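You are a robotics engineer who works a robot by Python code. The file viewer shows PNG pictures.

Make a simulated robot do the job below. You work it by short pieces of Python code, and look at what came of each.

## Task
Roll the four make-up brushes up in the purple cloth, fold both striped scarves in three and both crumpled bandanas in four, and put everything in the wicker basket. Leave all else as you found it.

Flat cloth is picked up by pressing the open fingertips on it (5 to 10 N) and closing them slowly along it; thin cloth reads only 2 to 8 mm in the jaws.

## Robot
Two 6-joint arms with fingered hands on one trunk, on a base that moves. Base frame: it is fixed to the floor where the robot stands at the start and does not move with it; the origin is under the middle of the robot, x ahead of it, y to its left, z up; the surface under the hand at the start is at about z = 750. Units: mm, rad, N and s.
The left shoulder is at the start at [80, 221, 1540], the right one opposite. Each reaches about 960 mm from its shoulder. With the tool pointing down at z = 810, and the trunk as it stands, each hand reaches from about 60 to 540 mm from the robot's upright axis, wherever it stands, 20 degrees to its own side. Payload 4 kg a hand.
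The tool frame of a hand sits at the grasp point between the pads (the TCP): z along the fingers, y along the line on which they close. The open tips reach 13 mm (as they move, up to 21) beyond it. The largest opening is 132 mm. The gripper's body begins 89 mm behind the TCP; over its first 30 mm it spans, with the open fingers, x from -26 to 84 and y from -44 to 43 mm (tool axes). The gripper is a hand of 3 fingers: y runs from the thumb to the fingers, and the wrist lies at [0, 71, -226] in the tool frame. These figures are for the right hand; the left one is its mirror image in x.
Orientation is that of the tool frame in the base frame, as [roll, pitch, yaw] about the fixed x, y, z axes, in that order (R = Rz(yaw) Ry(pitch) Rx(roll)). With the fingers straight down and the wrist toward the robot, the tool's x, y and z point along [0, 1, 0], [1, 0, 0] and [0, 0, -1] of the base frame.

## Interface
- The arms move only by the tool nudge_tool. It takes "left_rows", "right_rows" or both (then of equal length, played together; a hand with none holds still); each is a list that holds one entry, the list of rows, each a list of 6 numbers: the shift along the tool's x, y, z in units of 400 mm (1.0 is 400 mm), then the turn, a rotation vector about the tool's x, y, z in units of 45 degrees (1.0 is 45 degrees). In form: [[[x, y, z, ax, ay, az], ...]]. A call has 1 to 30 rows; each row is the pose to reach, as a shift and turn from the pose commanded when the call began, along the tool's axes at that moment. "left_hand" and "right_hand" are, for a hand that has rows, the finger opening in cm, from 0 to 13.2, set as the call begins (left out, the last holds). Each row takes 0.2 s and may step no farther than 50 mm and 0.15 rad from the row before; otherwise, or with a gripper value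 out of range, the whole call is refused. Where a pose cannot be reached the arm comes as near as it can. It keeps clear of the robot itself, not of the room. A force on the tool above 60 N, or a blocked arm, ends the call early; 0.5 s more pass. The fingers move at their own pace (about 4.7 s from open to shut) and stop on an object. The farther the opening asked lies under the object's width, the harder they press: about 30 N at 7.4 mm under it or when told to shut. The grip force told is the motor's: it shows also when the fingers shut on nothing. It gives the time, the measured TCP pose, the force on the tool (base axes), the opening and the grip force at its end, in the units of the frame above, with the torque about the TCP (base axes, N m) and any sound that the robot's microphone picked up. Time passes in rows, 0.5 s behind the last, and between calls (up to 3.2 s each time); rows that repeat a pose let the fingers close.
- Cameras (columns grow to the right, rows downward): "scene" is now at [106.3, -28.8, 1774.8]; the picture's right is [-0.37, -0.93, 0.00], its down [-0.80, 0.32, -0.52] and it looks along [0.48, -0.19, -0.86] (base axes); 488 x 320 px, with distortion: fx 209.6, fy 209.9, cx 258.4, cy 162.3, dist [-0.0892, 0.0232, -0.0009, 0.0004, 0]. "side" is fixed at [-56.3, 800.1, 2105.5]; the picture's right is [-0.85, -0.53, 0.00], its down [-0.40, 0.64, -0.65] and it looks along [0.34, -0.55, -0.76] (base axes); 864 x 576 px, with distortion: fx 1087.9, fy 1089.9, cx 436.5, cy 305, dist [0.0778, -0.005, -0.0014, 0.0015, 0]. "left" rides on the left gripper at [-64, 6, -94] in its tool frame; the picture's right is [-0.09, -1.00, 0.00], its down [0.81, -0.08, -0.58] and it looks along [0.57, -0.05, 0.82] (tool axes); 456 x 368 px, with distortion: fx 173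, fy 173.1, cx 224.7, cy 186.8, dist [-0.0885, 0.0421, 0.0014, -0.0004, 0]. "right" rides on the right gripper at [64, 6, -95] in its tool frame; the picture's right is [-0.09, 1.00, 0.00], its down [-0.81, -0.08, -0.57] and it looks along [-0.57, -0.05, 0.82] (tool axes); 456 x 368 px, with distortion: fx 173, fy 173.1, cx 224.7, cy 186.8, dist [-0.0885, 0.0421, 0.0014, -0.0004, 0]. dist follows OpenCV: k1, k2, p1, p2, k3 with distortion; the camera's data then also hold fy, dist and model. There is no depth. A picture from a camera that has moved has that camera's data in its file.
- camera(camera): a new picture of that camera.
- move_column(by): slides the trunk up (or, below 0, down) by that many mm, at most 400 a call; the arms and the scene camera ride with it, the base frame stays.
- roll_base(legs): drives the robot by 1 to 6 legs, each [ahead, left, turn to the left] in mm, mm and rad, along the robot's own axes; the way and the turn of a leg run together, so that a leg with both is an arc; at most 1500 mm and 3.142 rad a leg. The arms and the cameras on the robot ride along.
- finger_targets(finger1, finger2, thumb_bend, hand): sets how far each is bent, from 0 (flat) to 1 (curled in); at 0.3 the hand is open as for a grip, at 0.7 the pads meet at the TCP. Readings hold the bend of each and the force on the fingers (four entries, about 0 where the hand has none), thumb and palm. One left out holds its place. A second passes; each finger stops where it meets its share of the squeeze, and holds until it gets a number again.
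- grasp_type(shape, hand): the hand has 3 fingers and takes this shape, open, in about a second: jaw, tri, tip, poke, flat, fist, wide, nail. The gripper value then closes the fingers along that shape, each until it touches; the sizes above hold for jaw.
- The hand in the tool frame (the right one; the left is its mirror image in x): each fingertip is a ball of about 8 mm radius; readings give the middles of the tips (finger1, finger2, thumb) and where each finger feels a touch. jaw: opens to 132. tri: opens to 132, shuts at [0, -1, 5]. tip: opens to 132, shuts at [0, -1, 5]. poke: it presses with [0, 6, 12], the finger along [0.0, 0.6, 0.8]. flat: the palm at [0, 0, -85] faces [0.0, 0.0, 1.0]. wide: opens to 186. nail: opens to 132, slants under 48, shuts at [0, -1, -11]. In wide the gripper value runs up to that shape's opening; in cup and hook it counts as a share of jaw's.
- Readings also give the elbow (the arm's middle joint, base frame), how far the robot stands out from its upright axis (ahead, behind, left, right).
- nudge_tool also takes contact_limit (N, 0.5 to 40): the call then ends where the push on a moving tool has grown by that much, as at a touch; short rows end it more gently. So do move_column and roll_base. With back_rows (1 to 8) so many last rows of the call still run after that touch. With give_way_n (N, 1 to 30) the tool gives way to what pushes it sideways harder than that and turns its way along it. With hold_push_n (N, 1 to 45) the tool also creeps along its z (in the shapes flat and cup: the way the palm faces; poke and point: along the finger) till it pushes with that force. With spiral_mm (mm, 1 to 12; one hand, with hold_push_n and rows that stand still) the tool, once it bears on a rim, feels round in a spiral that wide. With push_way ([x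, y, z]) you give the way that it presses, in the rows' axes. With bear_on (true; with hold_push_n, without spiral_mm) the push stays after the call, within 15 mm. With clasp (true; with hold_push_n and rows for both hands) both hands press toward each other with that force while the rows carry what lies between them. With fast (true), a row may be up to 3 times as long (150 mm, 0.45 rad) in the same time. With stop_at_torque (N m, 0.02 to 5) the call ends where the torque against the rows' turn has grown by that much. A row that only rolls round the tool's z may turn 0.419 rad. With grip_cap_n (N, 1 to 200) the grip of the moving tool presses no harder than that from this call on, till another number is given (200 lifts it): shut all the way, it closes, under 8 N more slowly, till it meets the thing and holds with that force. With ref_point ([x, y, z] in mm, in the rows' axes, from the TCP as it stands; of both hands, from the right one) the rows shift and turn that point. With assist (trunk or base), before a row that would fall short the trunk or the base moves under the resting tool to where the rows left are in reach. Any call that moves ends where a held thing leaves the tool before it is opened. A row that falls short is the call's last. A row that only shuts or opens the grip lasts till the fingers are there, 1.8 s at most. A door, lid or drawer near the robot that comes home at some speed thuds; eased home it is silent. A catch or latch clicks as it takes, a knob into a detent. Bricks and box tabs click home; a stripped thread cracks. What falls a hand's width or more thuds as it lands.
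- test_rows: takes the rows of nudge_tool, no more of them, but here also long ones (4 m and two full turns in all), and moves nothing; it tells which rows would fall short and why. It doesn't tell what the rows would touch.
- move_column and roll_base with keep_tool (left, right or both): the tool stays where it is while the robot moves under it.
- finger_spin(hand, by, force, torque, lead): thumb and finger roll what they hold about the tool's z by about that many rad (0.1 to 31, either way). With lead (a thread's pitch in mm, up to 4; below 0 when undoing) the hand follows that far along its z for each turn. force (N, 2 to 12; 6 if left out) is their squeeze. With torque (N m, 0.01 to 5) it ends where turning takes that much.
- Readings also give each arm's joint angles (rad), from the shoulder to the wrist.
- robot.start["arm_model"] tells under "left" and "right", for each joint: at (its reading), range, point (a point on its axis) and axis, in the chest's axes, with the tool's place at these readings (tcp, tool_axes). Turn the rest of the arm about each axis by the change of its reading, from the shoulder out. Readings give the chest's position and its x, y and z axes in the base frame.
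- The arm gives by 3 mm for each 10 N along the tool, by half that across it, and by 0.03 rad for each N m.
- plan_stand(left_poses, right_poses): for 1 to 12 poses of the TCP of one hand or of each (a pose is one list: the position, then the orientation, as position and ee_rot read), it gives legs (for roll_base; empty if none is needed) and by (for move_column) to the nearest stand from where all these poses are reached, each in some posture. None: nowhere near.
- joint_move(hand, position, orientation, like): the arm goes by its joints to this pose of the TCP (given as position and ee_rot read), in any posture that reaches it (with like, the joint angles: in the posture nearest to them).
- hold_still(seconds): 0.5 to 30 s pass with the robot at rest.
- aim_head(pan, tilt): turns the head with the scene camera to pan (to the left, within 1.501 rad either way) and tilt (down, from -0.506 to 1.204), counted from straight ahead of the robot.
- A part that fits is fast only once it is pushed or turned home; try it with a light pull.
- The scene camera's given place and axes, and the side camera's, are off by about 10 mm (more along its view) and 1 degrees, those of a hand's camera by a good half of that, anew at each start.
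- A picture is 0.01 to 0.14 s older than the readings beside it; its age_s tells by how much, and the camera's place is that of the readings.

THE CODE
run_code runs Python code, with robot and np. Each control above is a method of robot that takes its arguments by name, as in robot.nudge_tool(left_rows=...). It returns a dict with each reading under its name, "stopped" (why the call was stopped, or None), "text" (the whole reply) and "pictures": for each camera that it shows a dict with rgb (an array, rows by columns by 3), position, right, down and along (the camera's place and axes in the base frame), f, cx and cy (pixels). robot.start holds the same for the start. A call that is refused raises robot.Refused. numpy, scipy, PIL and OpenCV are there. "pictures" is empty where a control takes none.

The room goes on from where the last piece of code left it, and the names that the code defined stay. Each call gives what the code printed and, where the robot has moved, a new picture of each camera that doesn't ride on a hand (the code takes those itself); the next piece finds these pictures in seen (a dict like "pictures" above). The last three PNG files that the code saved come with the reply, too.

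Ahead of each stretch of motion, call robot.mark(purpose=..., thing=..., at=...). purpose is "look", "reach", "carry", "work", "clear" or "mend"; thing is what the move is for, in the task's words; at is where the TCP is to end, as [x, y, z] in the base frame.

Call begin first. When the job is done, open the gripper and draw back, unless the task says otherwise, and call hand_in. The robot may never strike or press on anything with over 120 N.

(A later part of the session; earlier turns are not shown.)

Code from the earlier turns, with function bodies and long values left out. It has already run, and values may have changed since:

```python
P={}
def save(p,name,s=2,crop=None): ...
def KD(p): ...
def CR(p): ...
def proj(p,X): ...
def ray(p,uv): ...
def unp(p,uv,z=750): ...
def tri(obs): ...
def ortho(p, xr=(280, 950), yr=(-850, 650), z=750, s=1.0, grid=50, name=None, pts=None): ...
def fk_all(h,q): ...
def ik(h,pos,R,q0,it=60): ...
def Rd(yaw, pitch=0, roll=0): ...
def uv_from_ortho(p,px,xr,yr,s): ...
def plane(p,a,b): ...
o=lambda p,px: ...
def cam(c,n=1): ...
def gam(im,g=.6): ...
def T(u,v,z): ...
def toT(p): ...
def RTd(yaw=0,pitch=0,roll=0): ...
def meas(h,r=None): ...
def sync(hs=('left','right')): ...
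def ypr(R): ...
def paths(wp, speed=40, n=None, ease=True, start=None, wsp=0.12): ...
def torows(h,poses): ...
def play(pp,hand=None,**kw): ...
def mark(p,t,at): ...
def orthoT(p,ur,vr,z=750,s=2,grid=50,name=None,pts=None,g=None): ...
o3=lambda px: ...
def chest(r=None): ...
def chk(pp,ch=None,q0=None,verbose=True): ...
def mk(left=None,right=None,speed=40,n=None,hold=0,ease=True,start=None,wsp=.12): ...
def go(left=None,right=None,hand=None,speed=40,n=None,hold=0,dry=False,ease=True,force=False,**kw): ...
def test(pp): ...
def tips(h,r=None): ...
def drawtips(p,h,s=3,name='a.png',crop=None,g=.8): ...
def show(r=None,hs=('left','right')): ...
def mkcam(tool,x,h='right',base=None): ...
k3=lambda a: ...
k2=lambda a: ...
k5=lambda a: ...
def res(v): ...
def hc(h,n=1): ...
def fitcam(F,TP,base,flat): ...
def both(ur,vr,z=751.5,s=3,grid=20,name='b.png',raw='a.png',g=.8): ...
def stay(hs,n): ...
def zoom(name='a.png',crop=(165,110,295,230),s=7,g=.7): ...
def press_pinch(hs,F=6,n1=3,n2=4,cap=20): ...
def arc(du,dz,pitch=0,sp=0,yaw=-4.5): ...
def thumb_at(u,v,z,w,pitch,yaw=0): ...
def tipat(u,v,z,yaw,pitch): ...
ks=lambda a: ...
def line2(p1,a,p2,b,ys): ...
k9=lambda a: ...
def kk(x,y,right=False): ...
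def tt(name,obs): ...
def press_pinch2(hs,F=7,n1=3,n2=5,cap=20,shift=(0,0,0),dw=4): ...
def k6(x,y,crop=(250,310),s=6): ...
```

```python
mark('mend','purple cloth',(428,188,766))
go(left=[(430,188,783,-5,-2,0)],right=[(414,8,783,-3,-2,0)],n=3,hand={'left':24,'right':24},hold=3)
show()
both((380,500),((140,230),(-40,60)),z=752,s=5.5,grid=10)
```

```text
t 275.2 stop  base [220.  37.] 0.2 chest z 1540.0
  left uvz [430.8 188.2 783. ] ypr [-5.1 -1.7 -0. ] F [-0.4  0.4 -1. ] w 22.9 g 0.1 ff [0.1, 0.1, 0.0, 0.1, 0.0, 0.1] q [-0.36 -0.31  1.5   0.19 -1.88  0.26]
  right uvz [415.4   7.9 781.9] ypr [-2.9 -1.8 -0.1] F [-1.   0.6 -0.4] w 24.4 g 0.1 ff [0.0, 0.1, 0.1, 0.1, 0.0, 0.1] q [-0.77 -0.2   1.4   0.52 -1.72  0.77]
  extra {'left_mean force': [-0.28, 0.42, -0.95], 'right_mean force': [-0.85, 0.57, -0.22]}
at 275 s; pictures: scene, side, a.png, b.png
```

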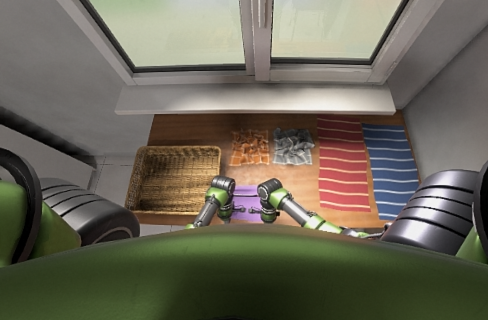

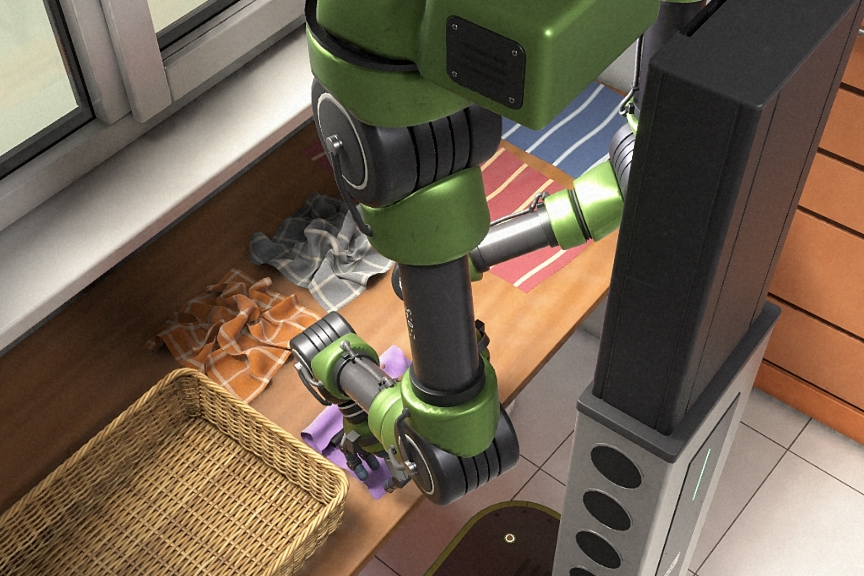

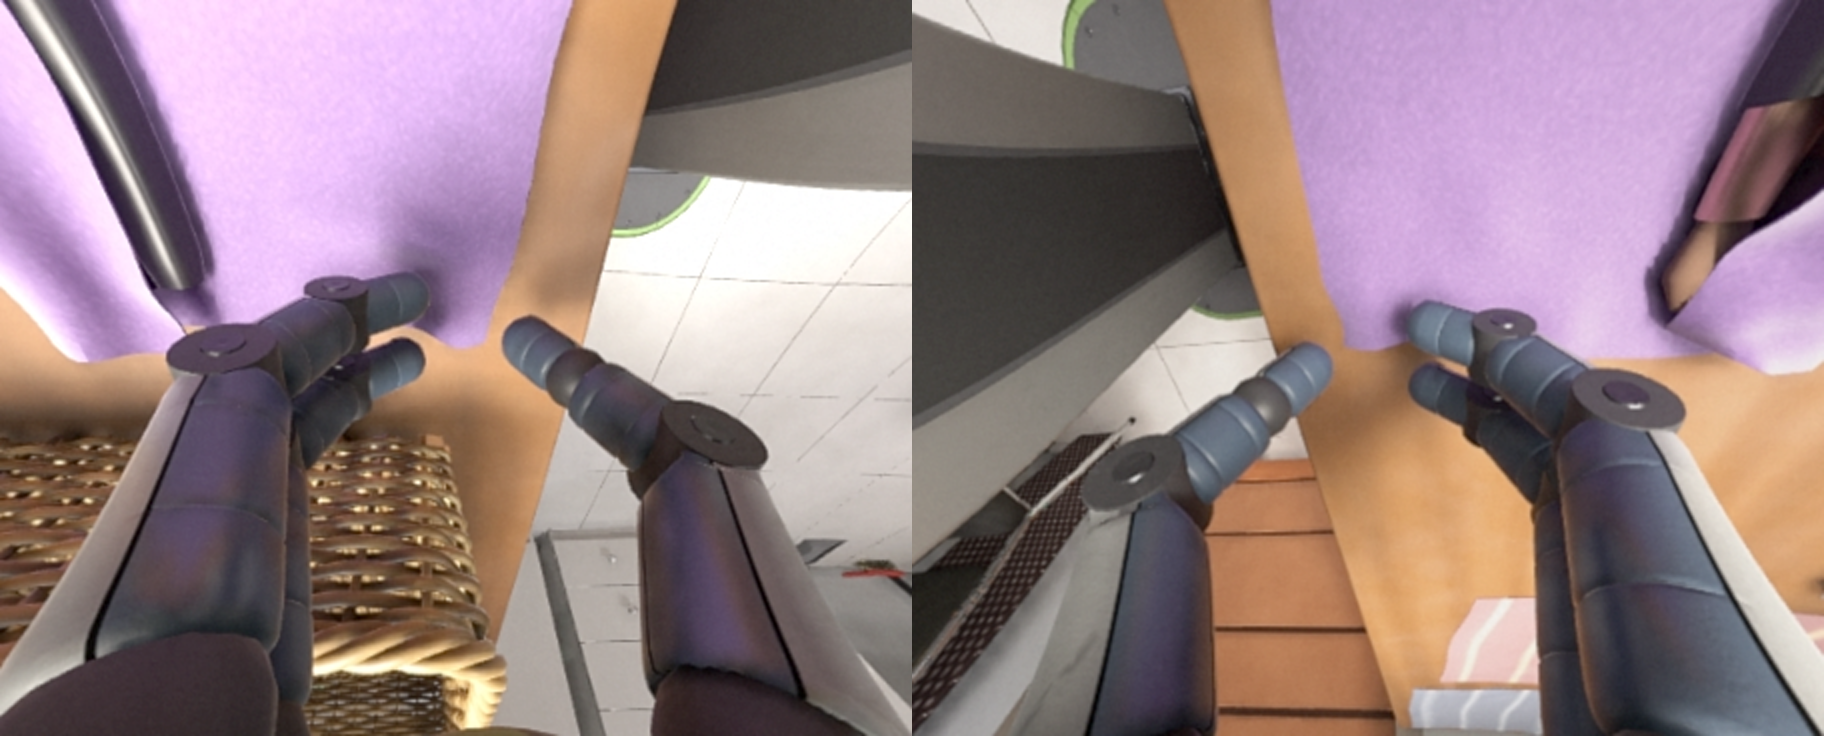

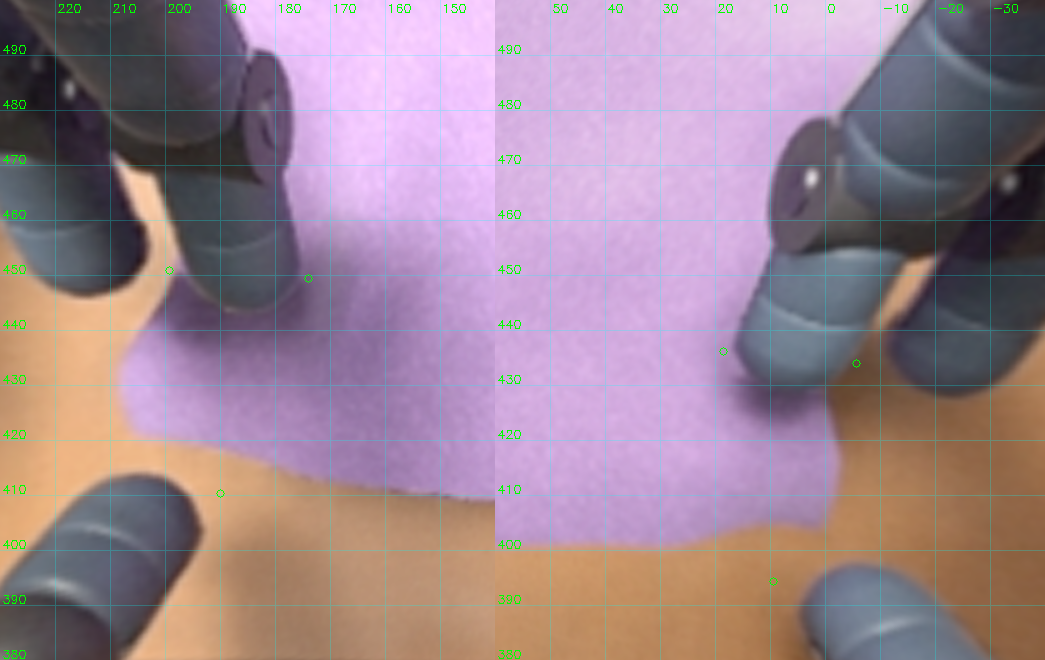

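```python
go(left=[(431.5,189,766.5,-6,-2.5,0)],right=[(417.5,11,766.5,-3,-2.5,0)],speed=9)
press_pinch(['left','right'],F=7,n1=3,n2=5)
both((380,600),((90,230),(-40,100)),z=753,s=3.7,grid=10);zoom('c.png',crop=(165,90,315,220),s=6)
```

```text
t 281.0 stop  base [220.  37.] 0.2 chest z 1540.0
  left uvz [432.9 189.  764.4] ypr [-6.  -2.1 -0.2] F [0.7 0.1 6.8] w 0.0 g 20.5 ff [0.0, 0.1, 0.1, 0.1, 0.0, 0.0] q [-0.35 -0.28  1.4   0.18 -1.84  0.22]
  right uvz [419.2  11.1 764.4] ypr [-2.9 -2.3  0. ] F [-0.7  0.7  6.6] w 0.0 g 20.3 ff [0.0, 0.0, 0.0, 0.1, 0.1, 0.1] q [-0.76 -0.16  1.3   0.52 -1.68  0.73]
  extra {'left_mean force': [0.82, 0.07, 6.69], 'right_mean force': [-0.44, 0.75, 6.92]}
at 281 s; pictures: scene, side, a.png, b.png, c.png
```

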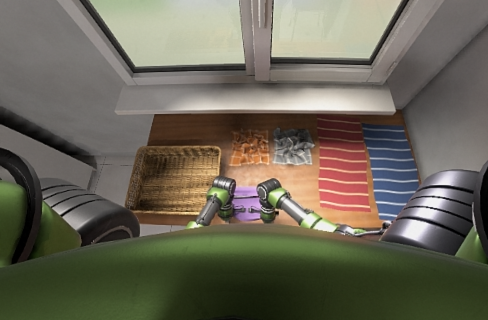

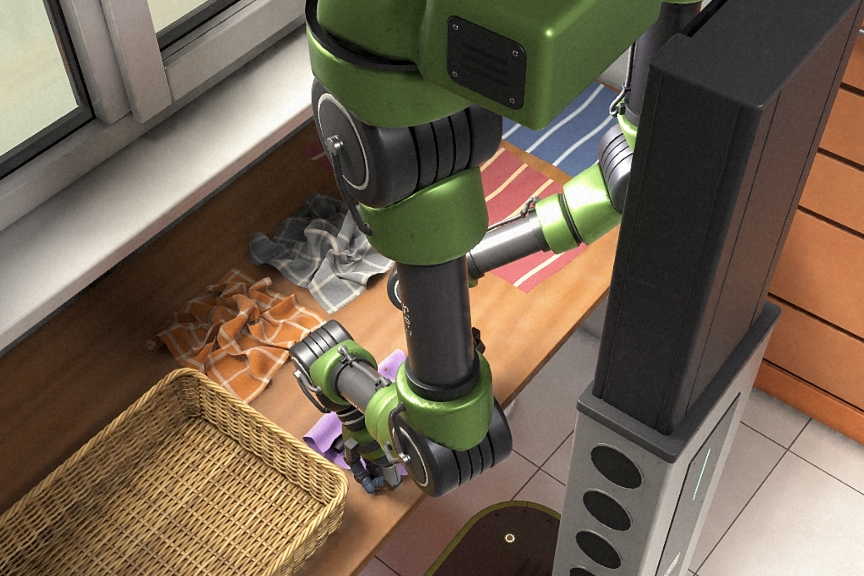

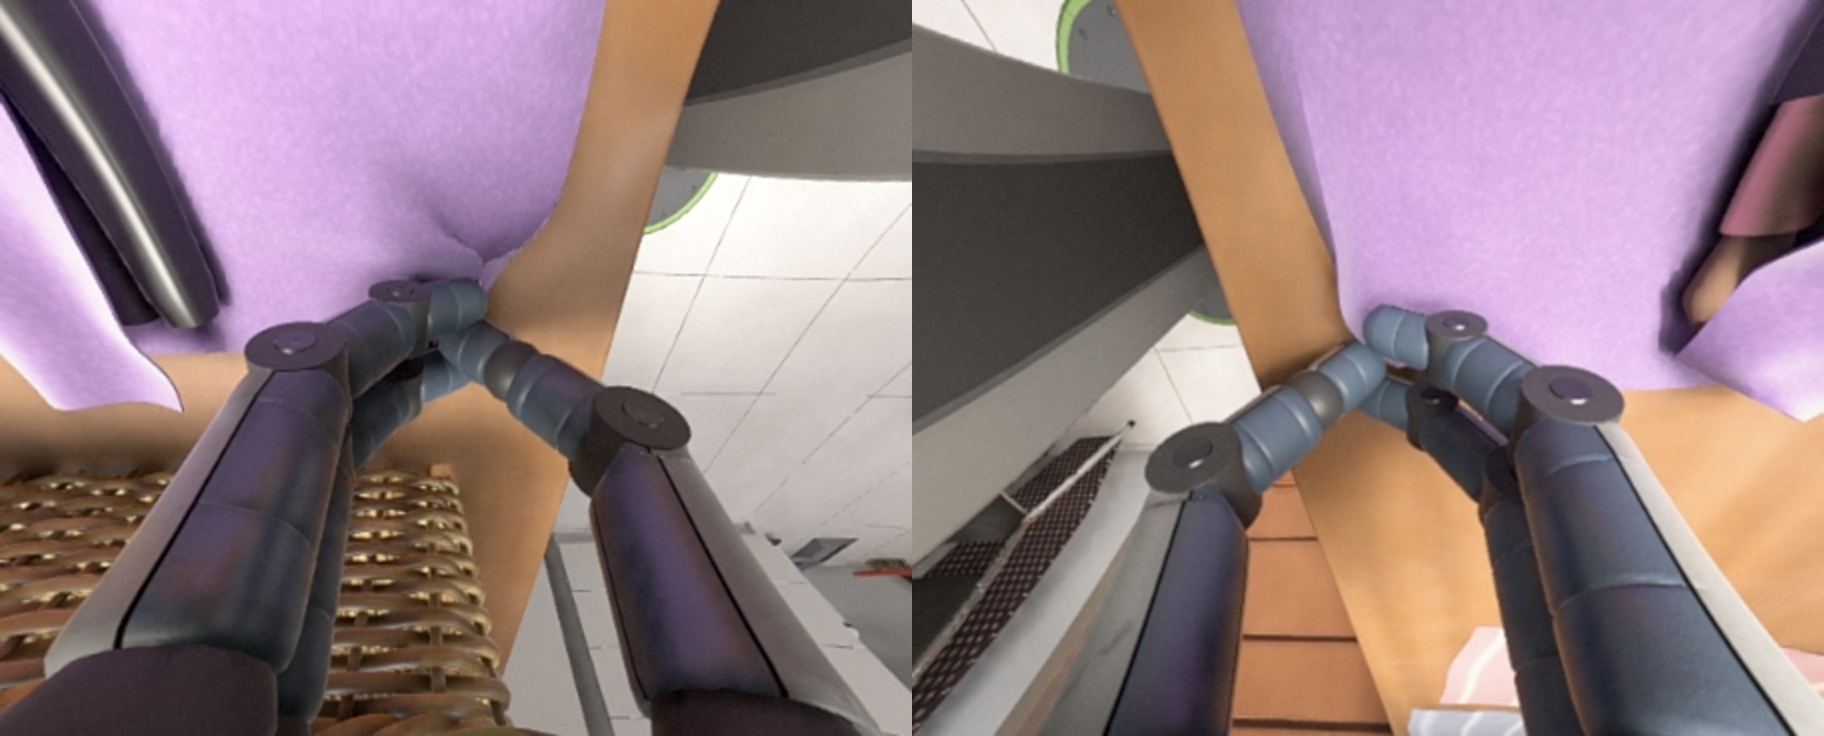

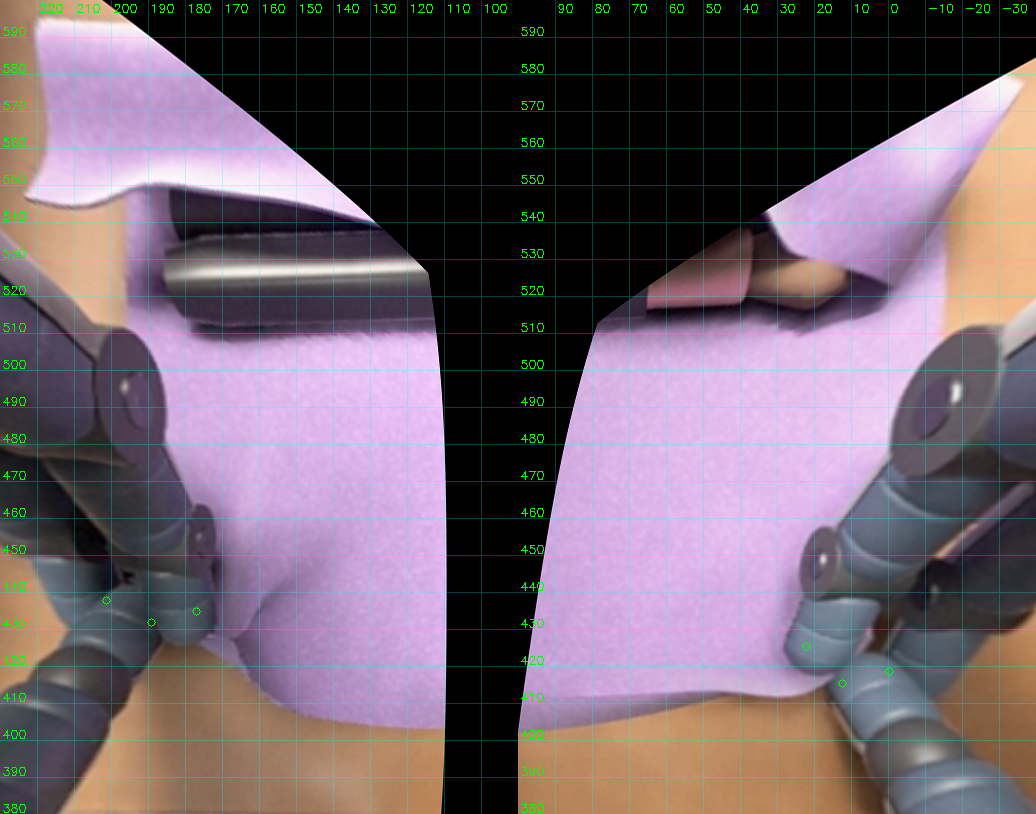

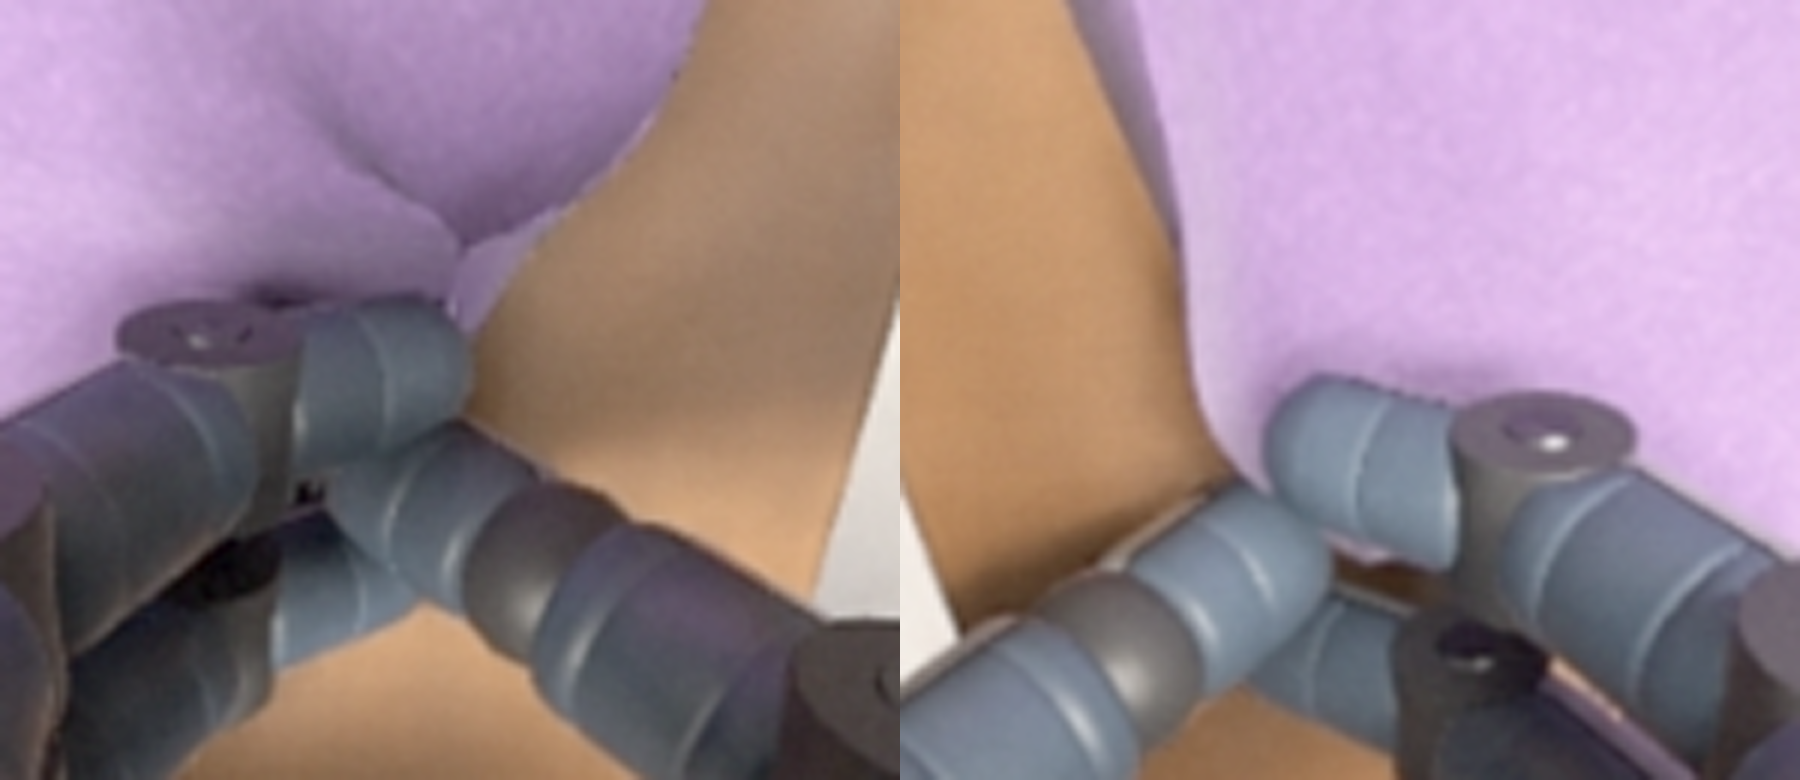

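```python
mark('work','purple cloth',(592,182,785))
FL=[(440,778),(462,810),(495,828),(528,831),(555,824)]
FR=[(426,780),(452,821),(490,843),(530,845),(562,837)]
PP=[0,3,5,5,4]
VL=[189,188.5,187.5,186.5,185.5];VR=[11,10,8.5,7.5,6.5]
go(left=[tipat(u,v,z+8,-4,p) for (u,z),v,p in zip(FL,VL,PP)],right=[tipat(u,v,z+8,-2,p+1) for (u,z),v,p in zip(FR,VR,PP)],speed=15)
show()
both((480,620),((90,230),(-40,100)),z=770,s=3.7,grid=10)
sd=cam('side',4);save(sd['rgb'],'c.png',6,crop=(250,310,480,500))
```

```text
t 284.8 stop  base [220.  37.] 0.2 chest z 1540.0
  left uvz [554.3 185.3 834.4] ypr [-4.   4.   0.3] F [-0.9  0.1  0.1] w 0.0 g 3.1 ff [0.1, 0.0, 0.0, 0.0, 0.0, 0.0] q [-0.26 -0.13  1.52  0.11 -2.01  0.2 ]
  right uvz [562.    5.5 848.7] ypr [-2.1  5.2 -0.4] F [-0.9  0.3 -0.2] w 0.0 g 19.8 ff [0.1, 0.0, 0.0, 0.0, 0.0, 0.1] q [-0.54 -0.03  1.46  0.34 -1.94  0.62]
at 286 s; pictures: scene, side, a.png, b.png, c.png
```

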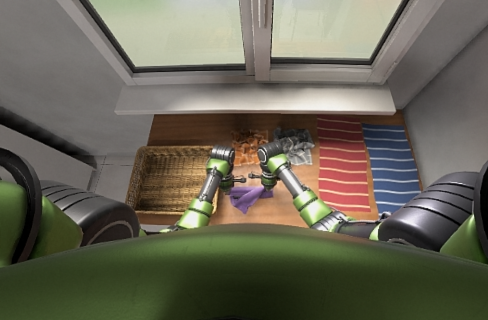

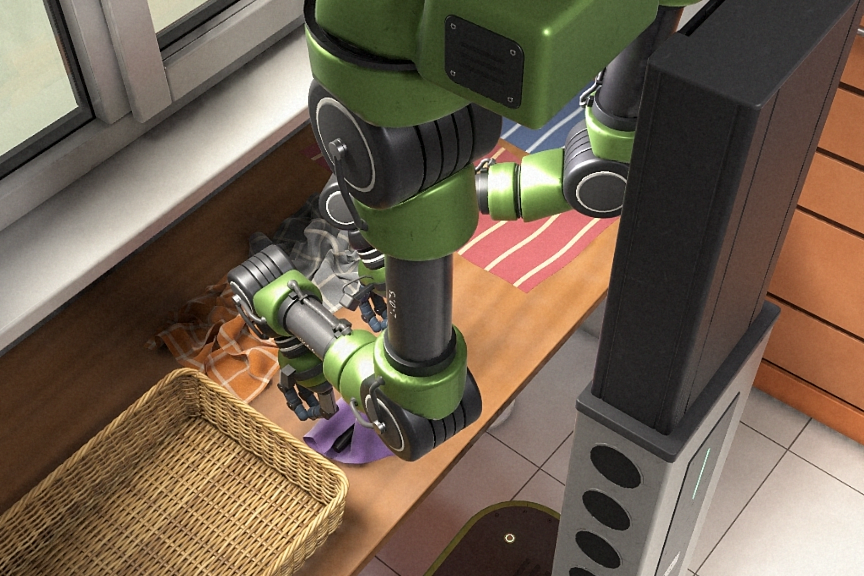

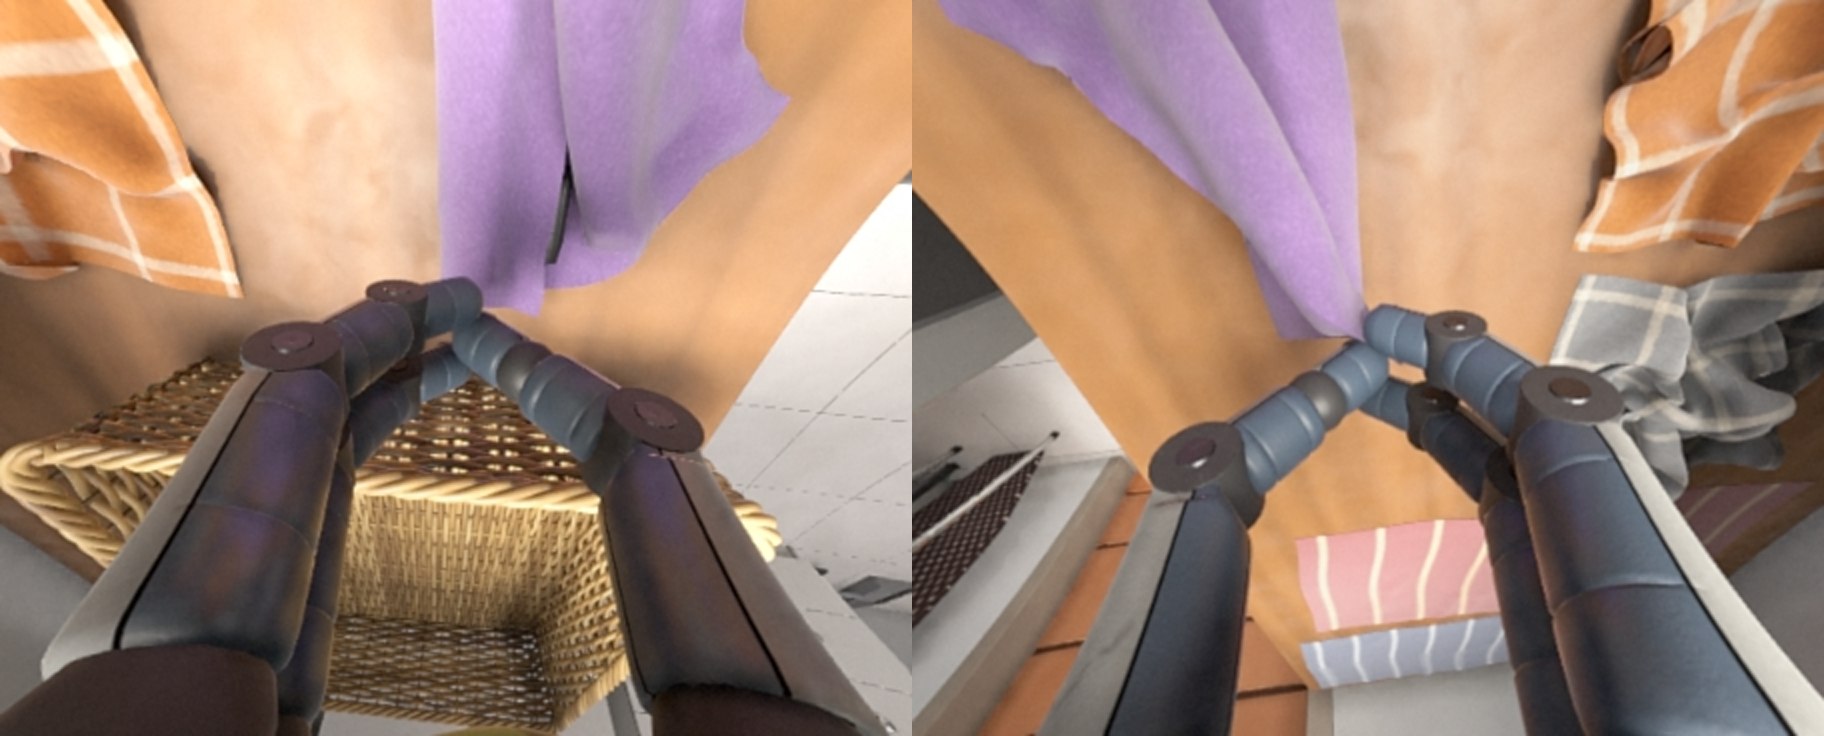

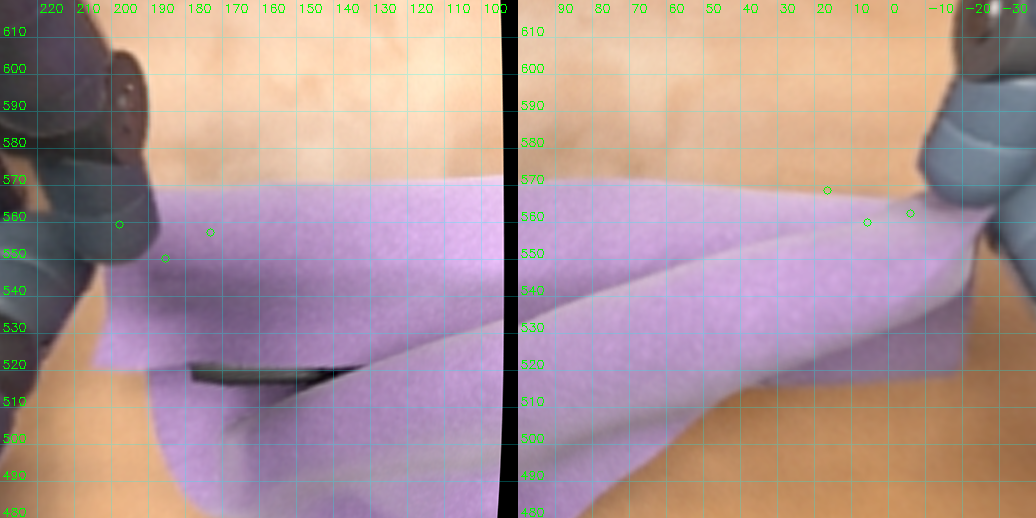

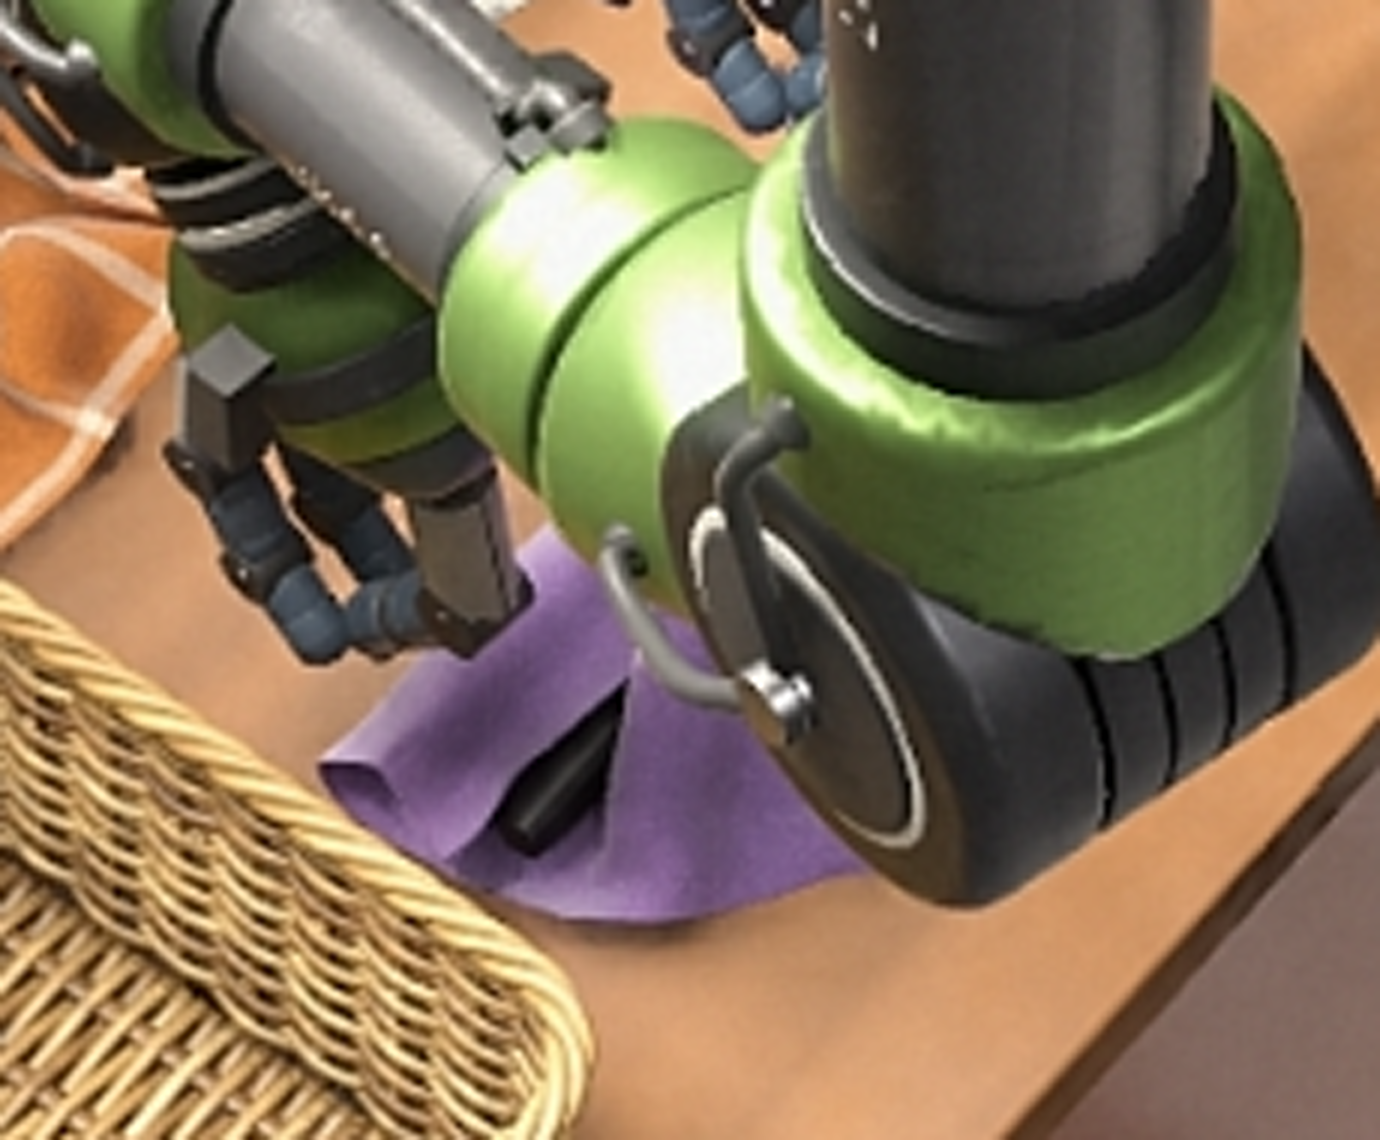

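```python
both((390,600),((70,230),(-30,160)),z=754,s=3.7,grid=10)
L=P['left'];R=P['right']
tt('corner',[(L,kk(789,97)),(R,kk(940,10,1))])
sc=cam('scene',6);orthoT(sc,(370,620),(-60,230),755,3,20,name='c.png');
```

```text
corner [436.5 115.7 752.6] [[np.float64(2.3), np.float64(-0.3)], [np.float64(3.0), np.float64(0.6)]]
at 291 s; pictures: a.png, b.png, c.png
```

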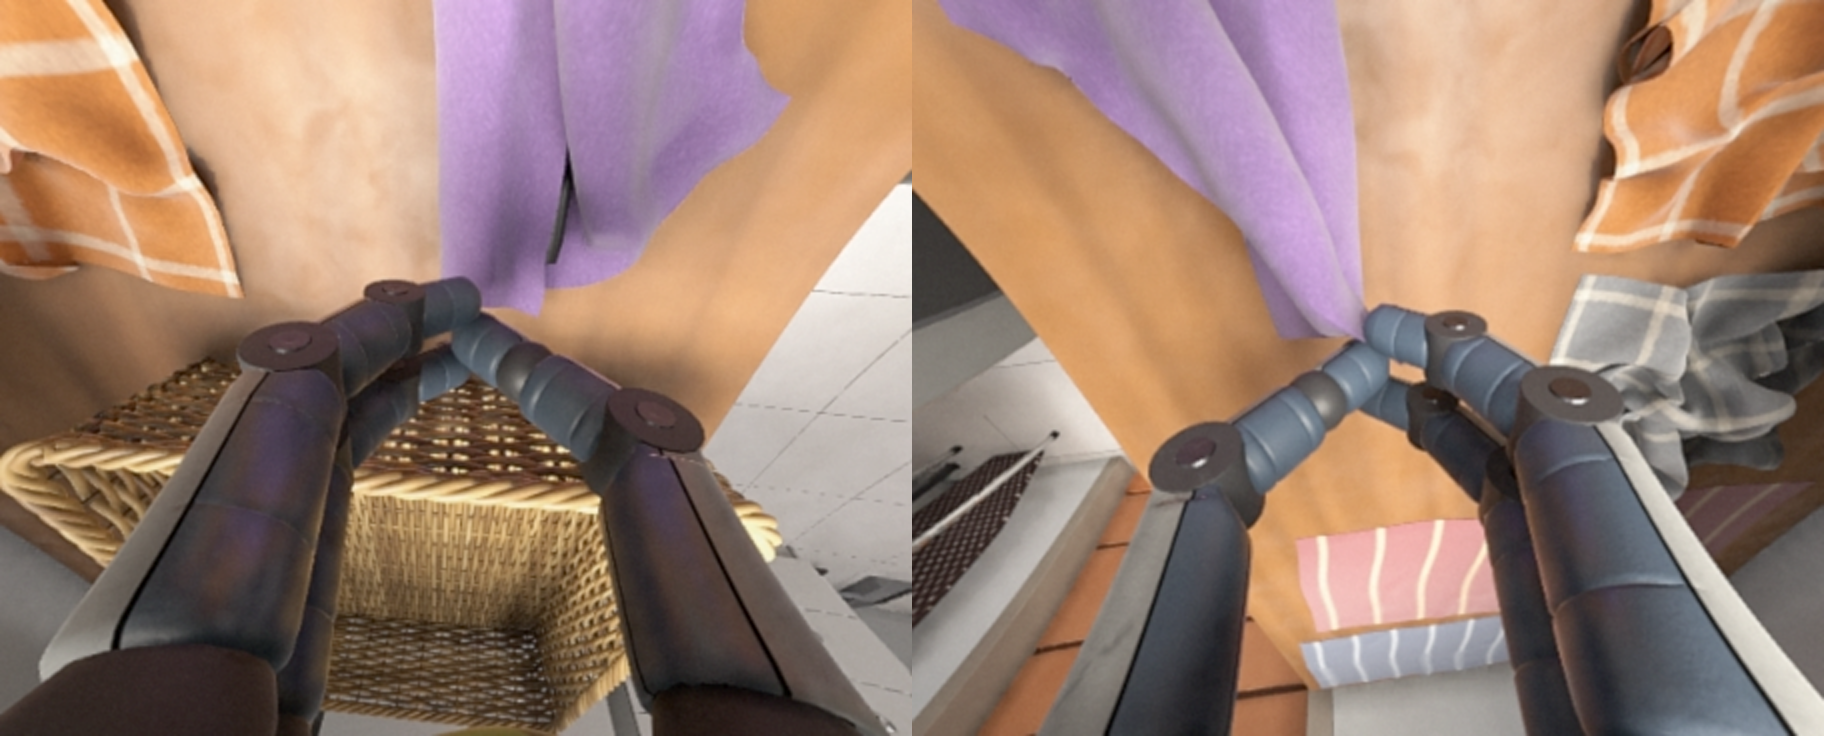

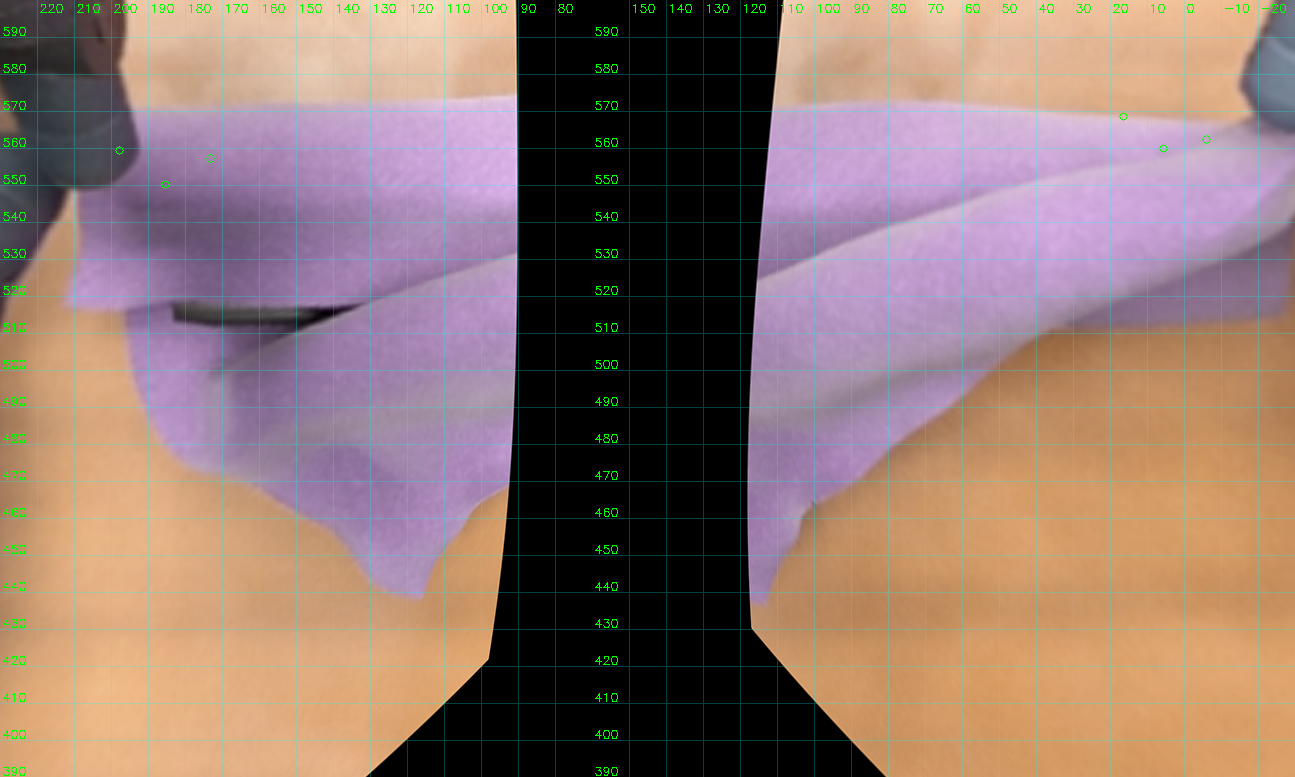

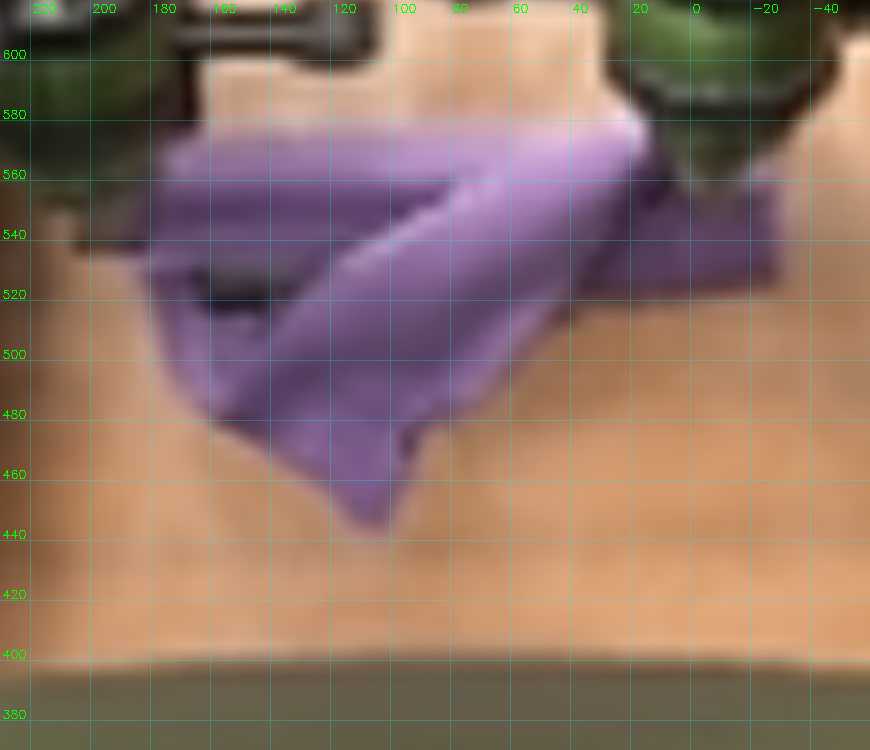

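```python
mark('mend','purple cloth',(457,125,766))
go(left=[(515,175,835,3,3,0),(470,140,815,14,0,0),(457,125,790,18,-1,0)],speed=24,hand={'left':21},hold=2)
show()
l=hc('left');both(None,None)
orthoT(l,(400,540),(60,210),752,5.5,10,name='b.png',pts=toT(tips('left')),g=.9);
```

```text
t 293.0 stop  base [220.  37.] 0.2 chest z 1540.0
  left uvz [456.9 125.2 788.7] ypr [18.  -1.2  0.3] F [-0.8 -0.4  0.4] w 19.9 g 0.0 ff [0.0, 0.0, 0.0, 0.1, 0.0, 0.0] q [-0.46 -0.24  1.46  0.48 -1.76  0.74]
  right uvz [562.1   5.5 848.7] ypr [-2.1  5.1 -0.4] F [-1.2  0.2 -0.5] w 0.0 g 19.7 ff [0.0, 0.0, 0.1, 0.1, 0.0, 0.1] q [-0.54 -0.02  1.46  0.34 -1.94  0.62]
  extra {'left_mean force': [-0.39, -0.11, 0.03], 'right_mean force': [-1.07, 0.22, -0.39]}
at 293 s; pictures: scene, side, a.png, b.png
```

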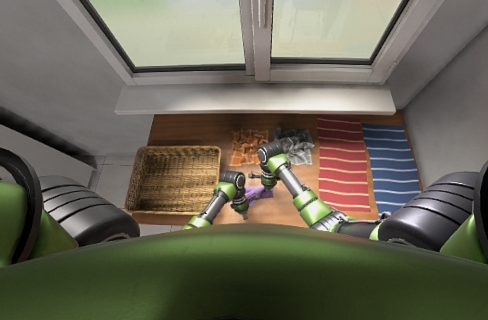

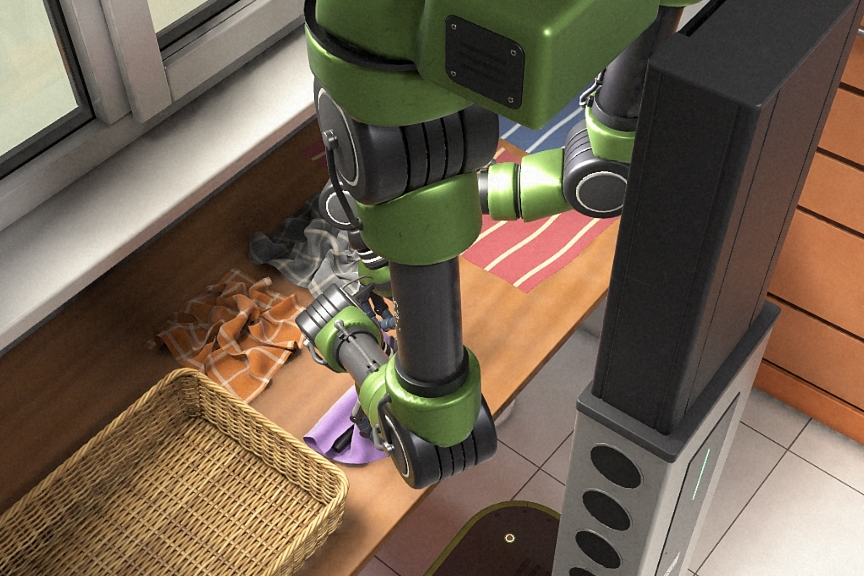

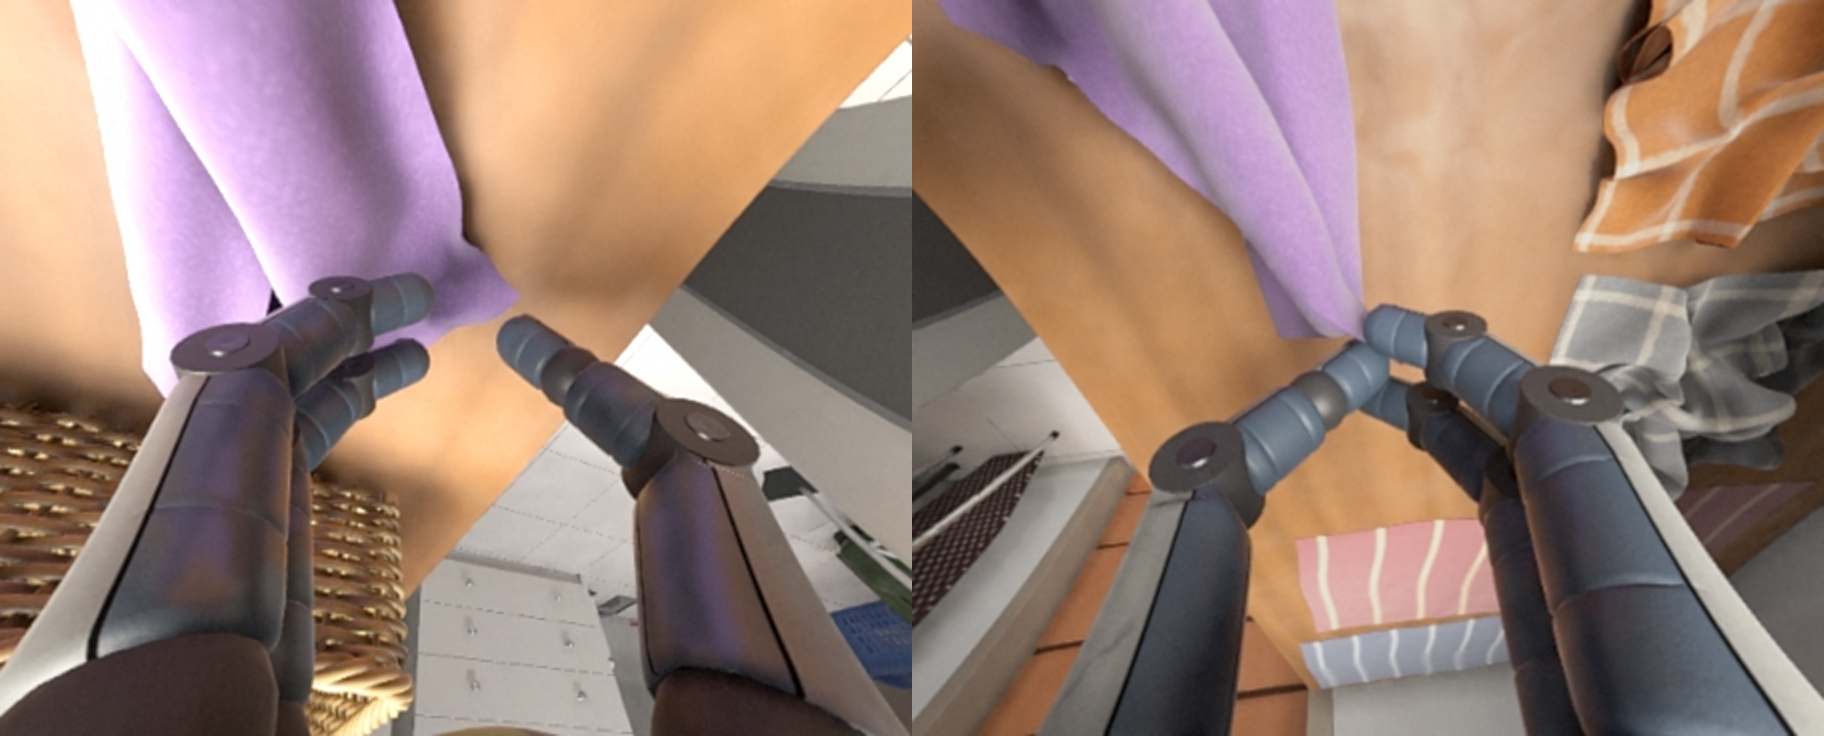

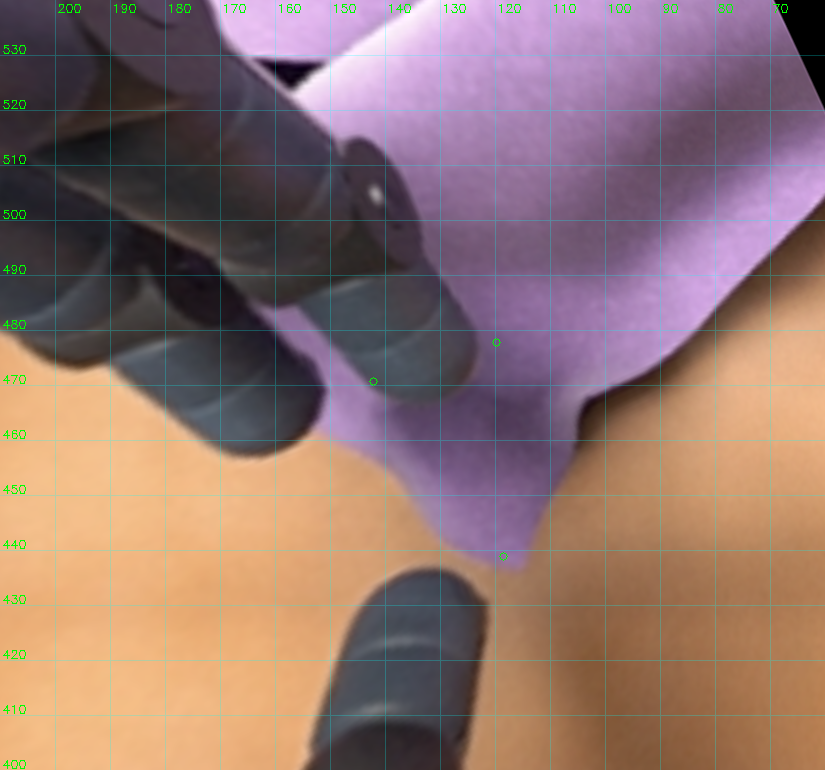

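```python
go(left=[(459,125,767,14,-1,0)],right=[(546,9,846,-2,5,0)],speed=9)
press_pinch(['left'],F=7,n1=3,n2=5)
both(None,None);zoom('b.png',crop=(165,90,315,220),s=6)
```

```text
t 297.9 stop  base [220.  37.] 0.2 chest z 1540.0
  left uvz [459.1 125.4 763.4] ypr [13.9 -1.2  0.1] F [-0.2  0.4  7. ] w 0.0 g 20.0 ff [0.0, 0.0, 0.0, 0.0, 0.0, 0.1] q [-0.47 -0.19  1.33  0.44 -1.72  0.65]
  extra {'left_mean force': [-0.15, 0.06, 4.53], 'right_mean force': [-0.17, -0.05, 0.16]}
at 298 s; pictures: scene, side, a.png, b.png
```

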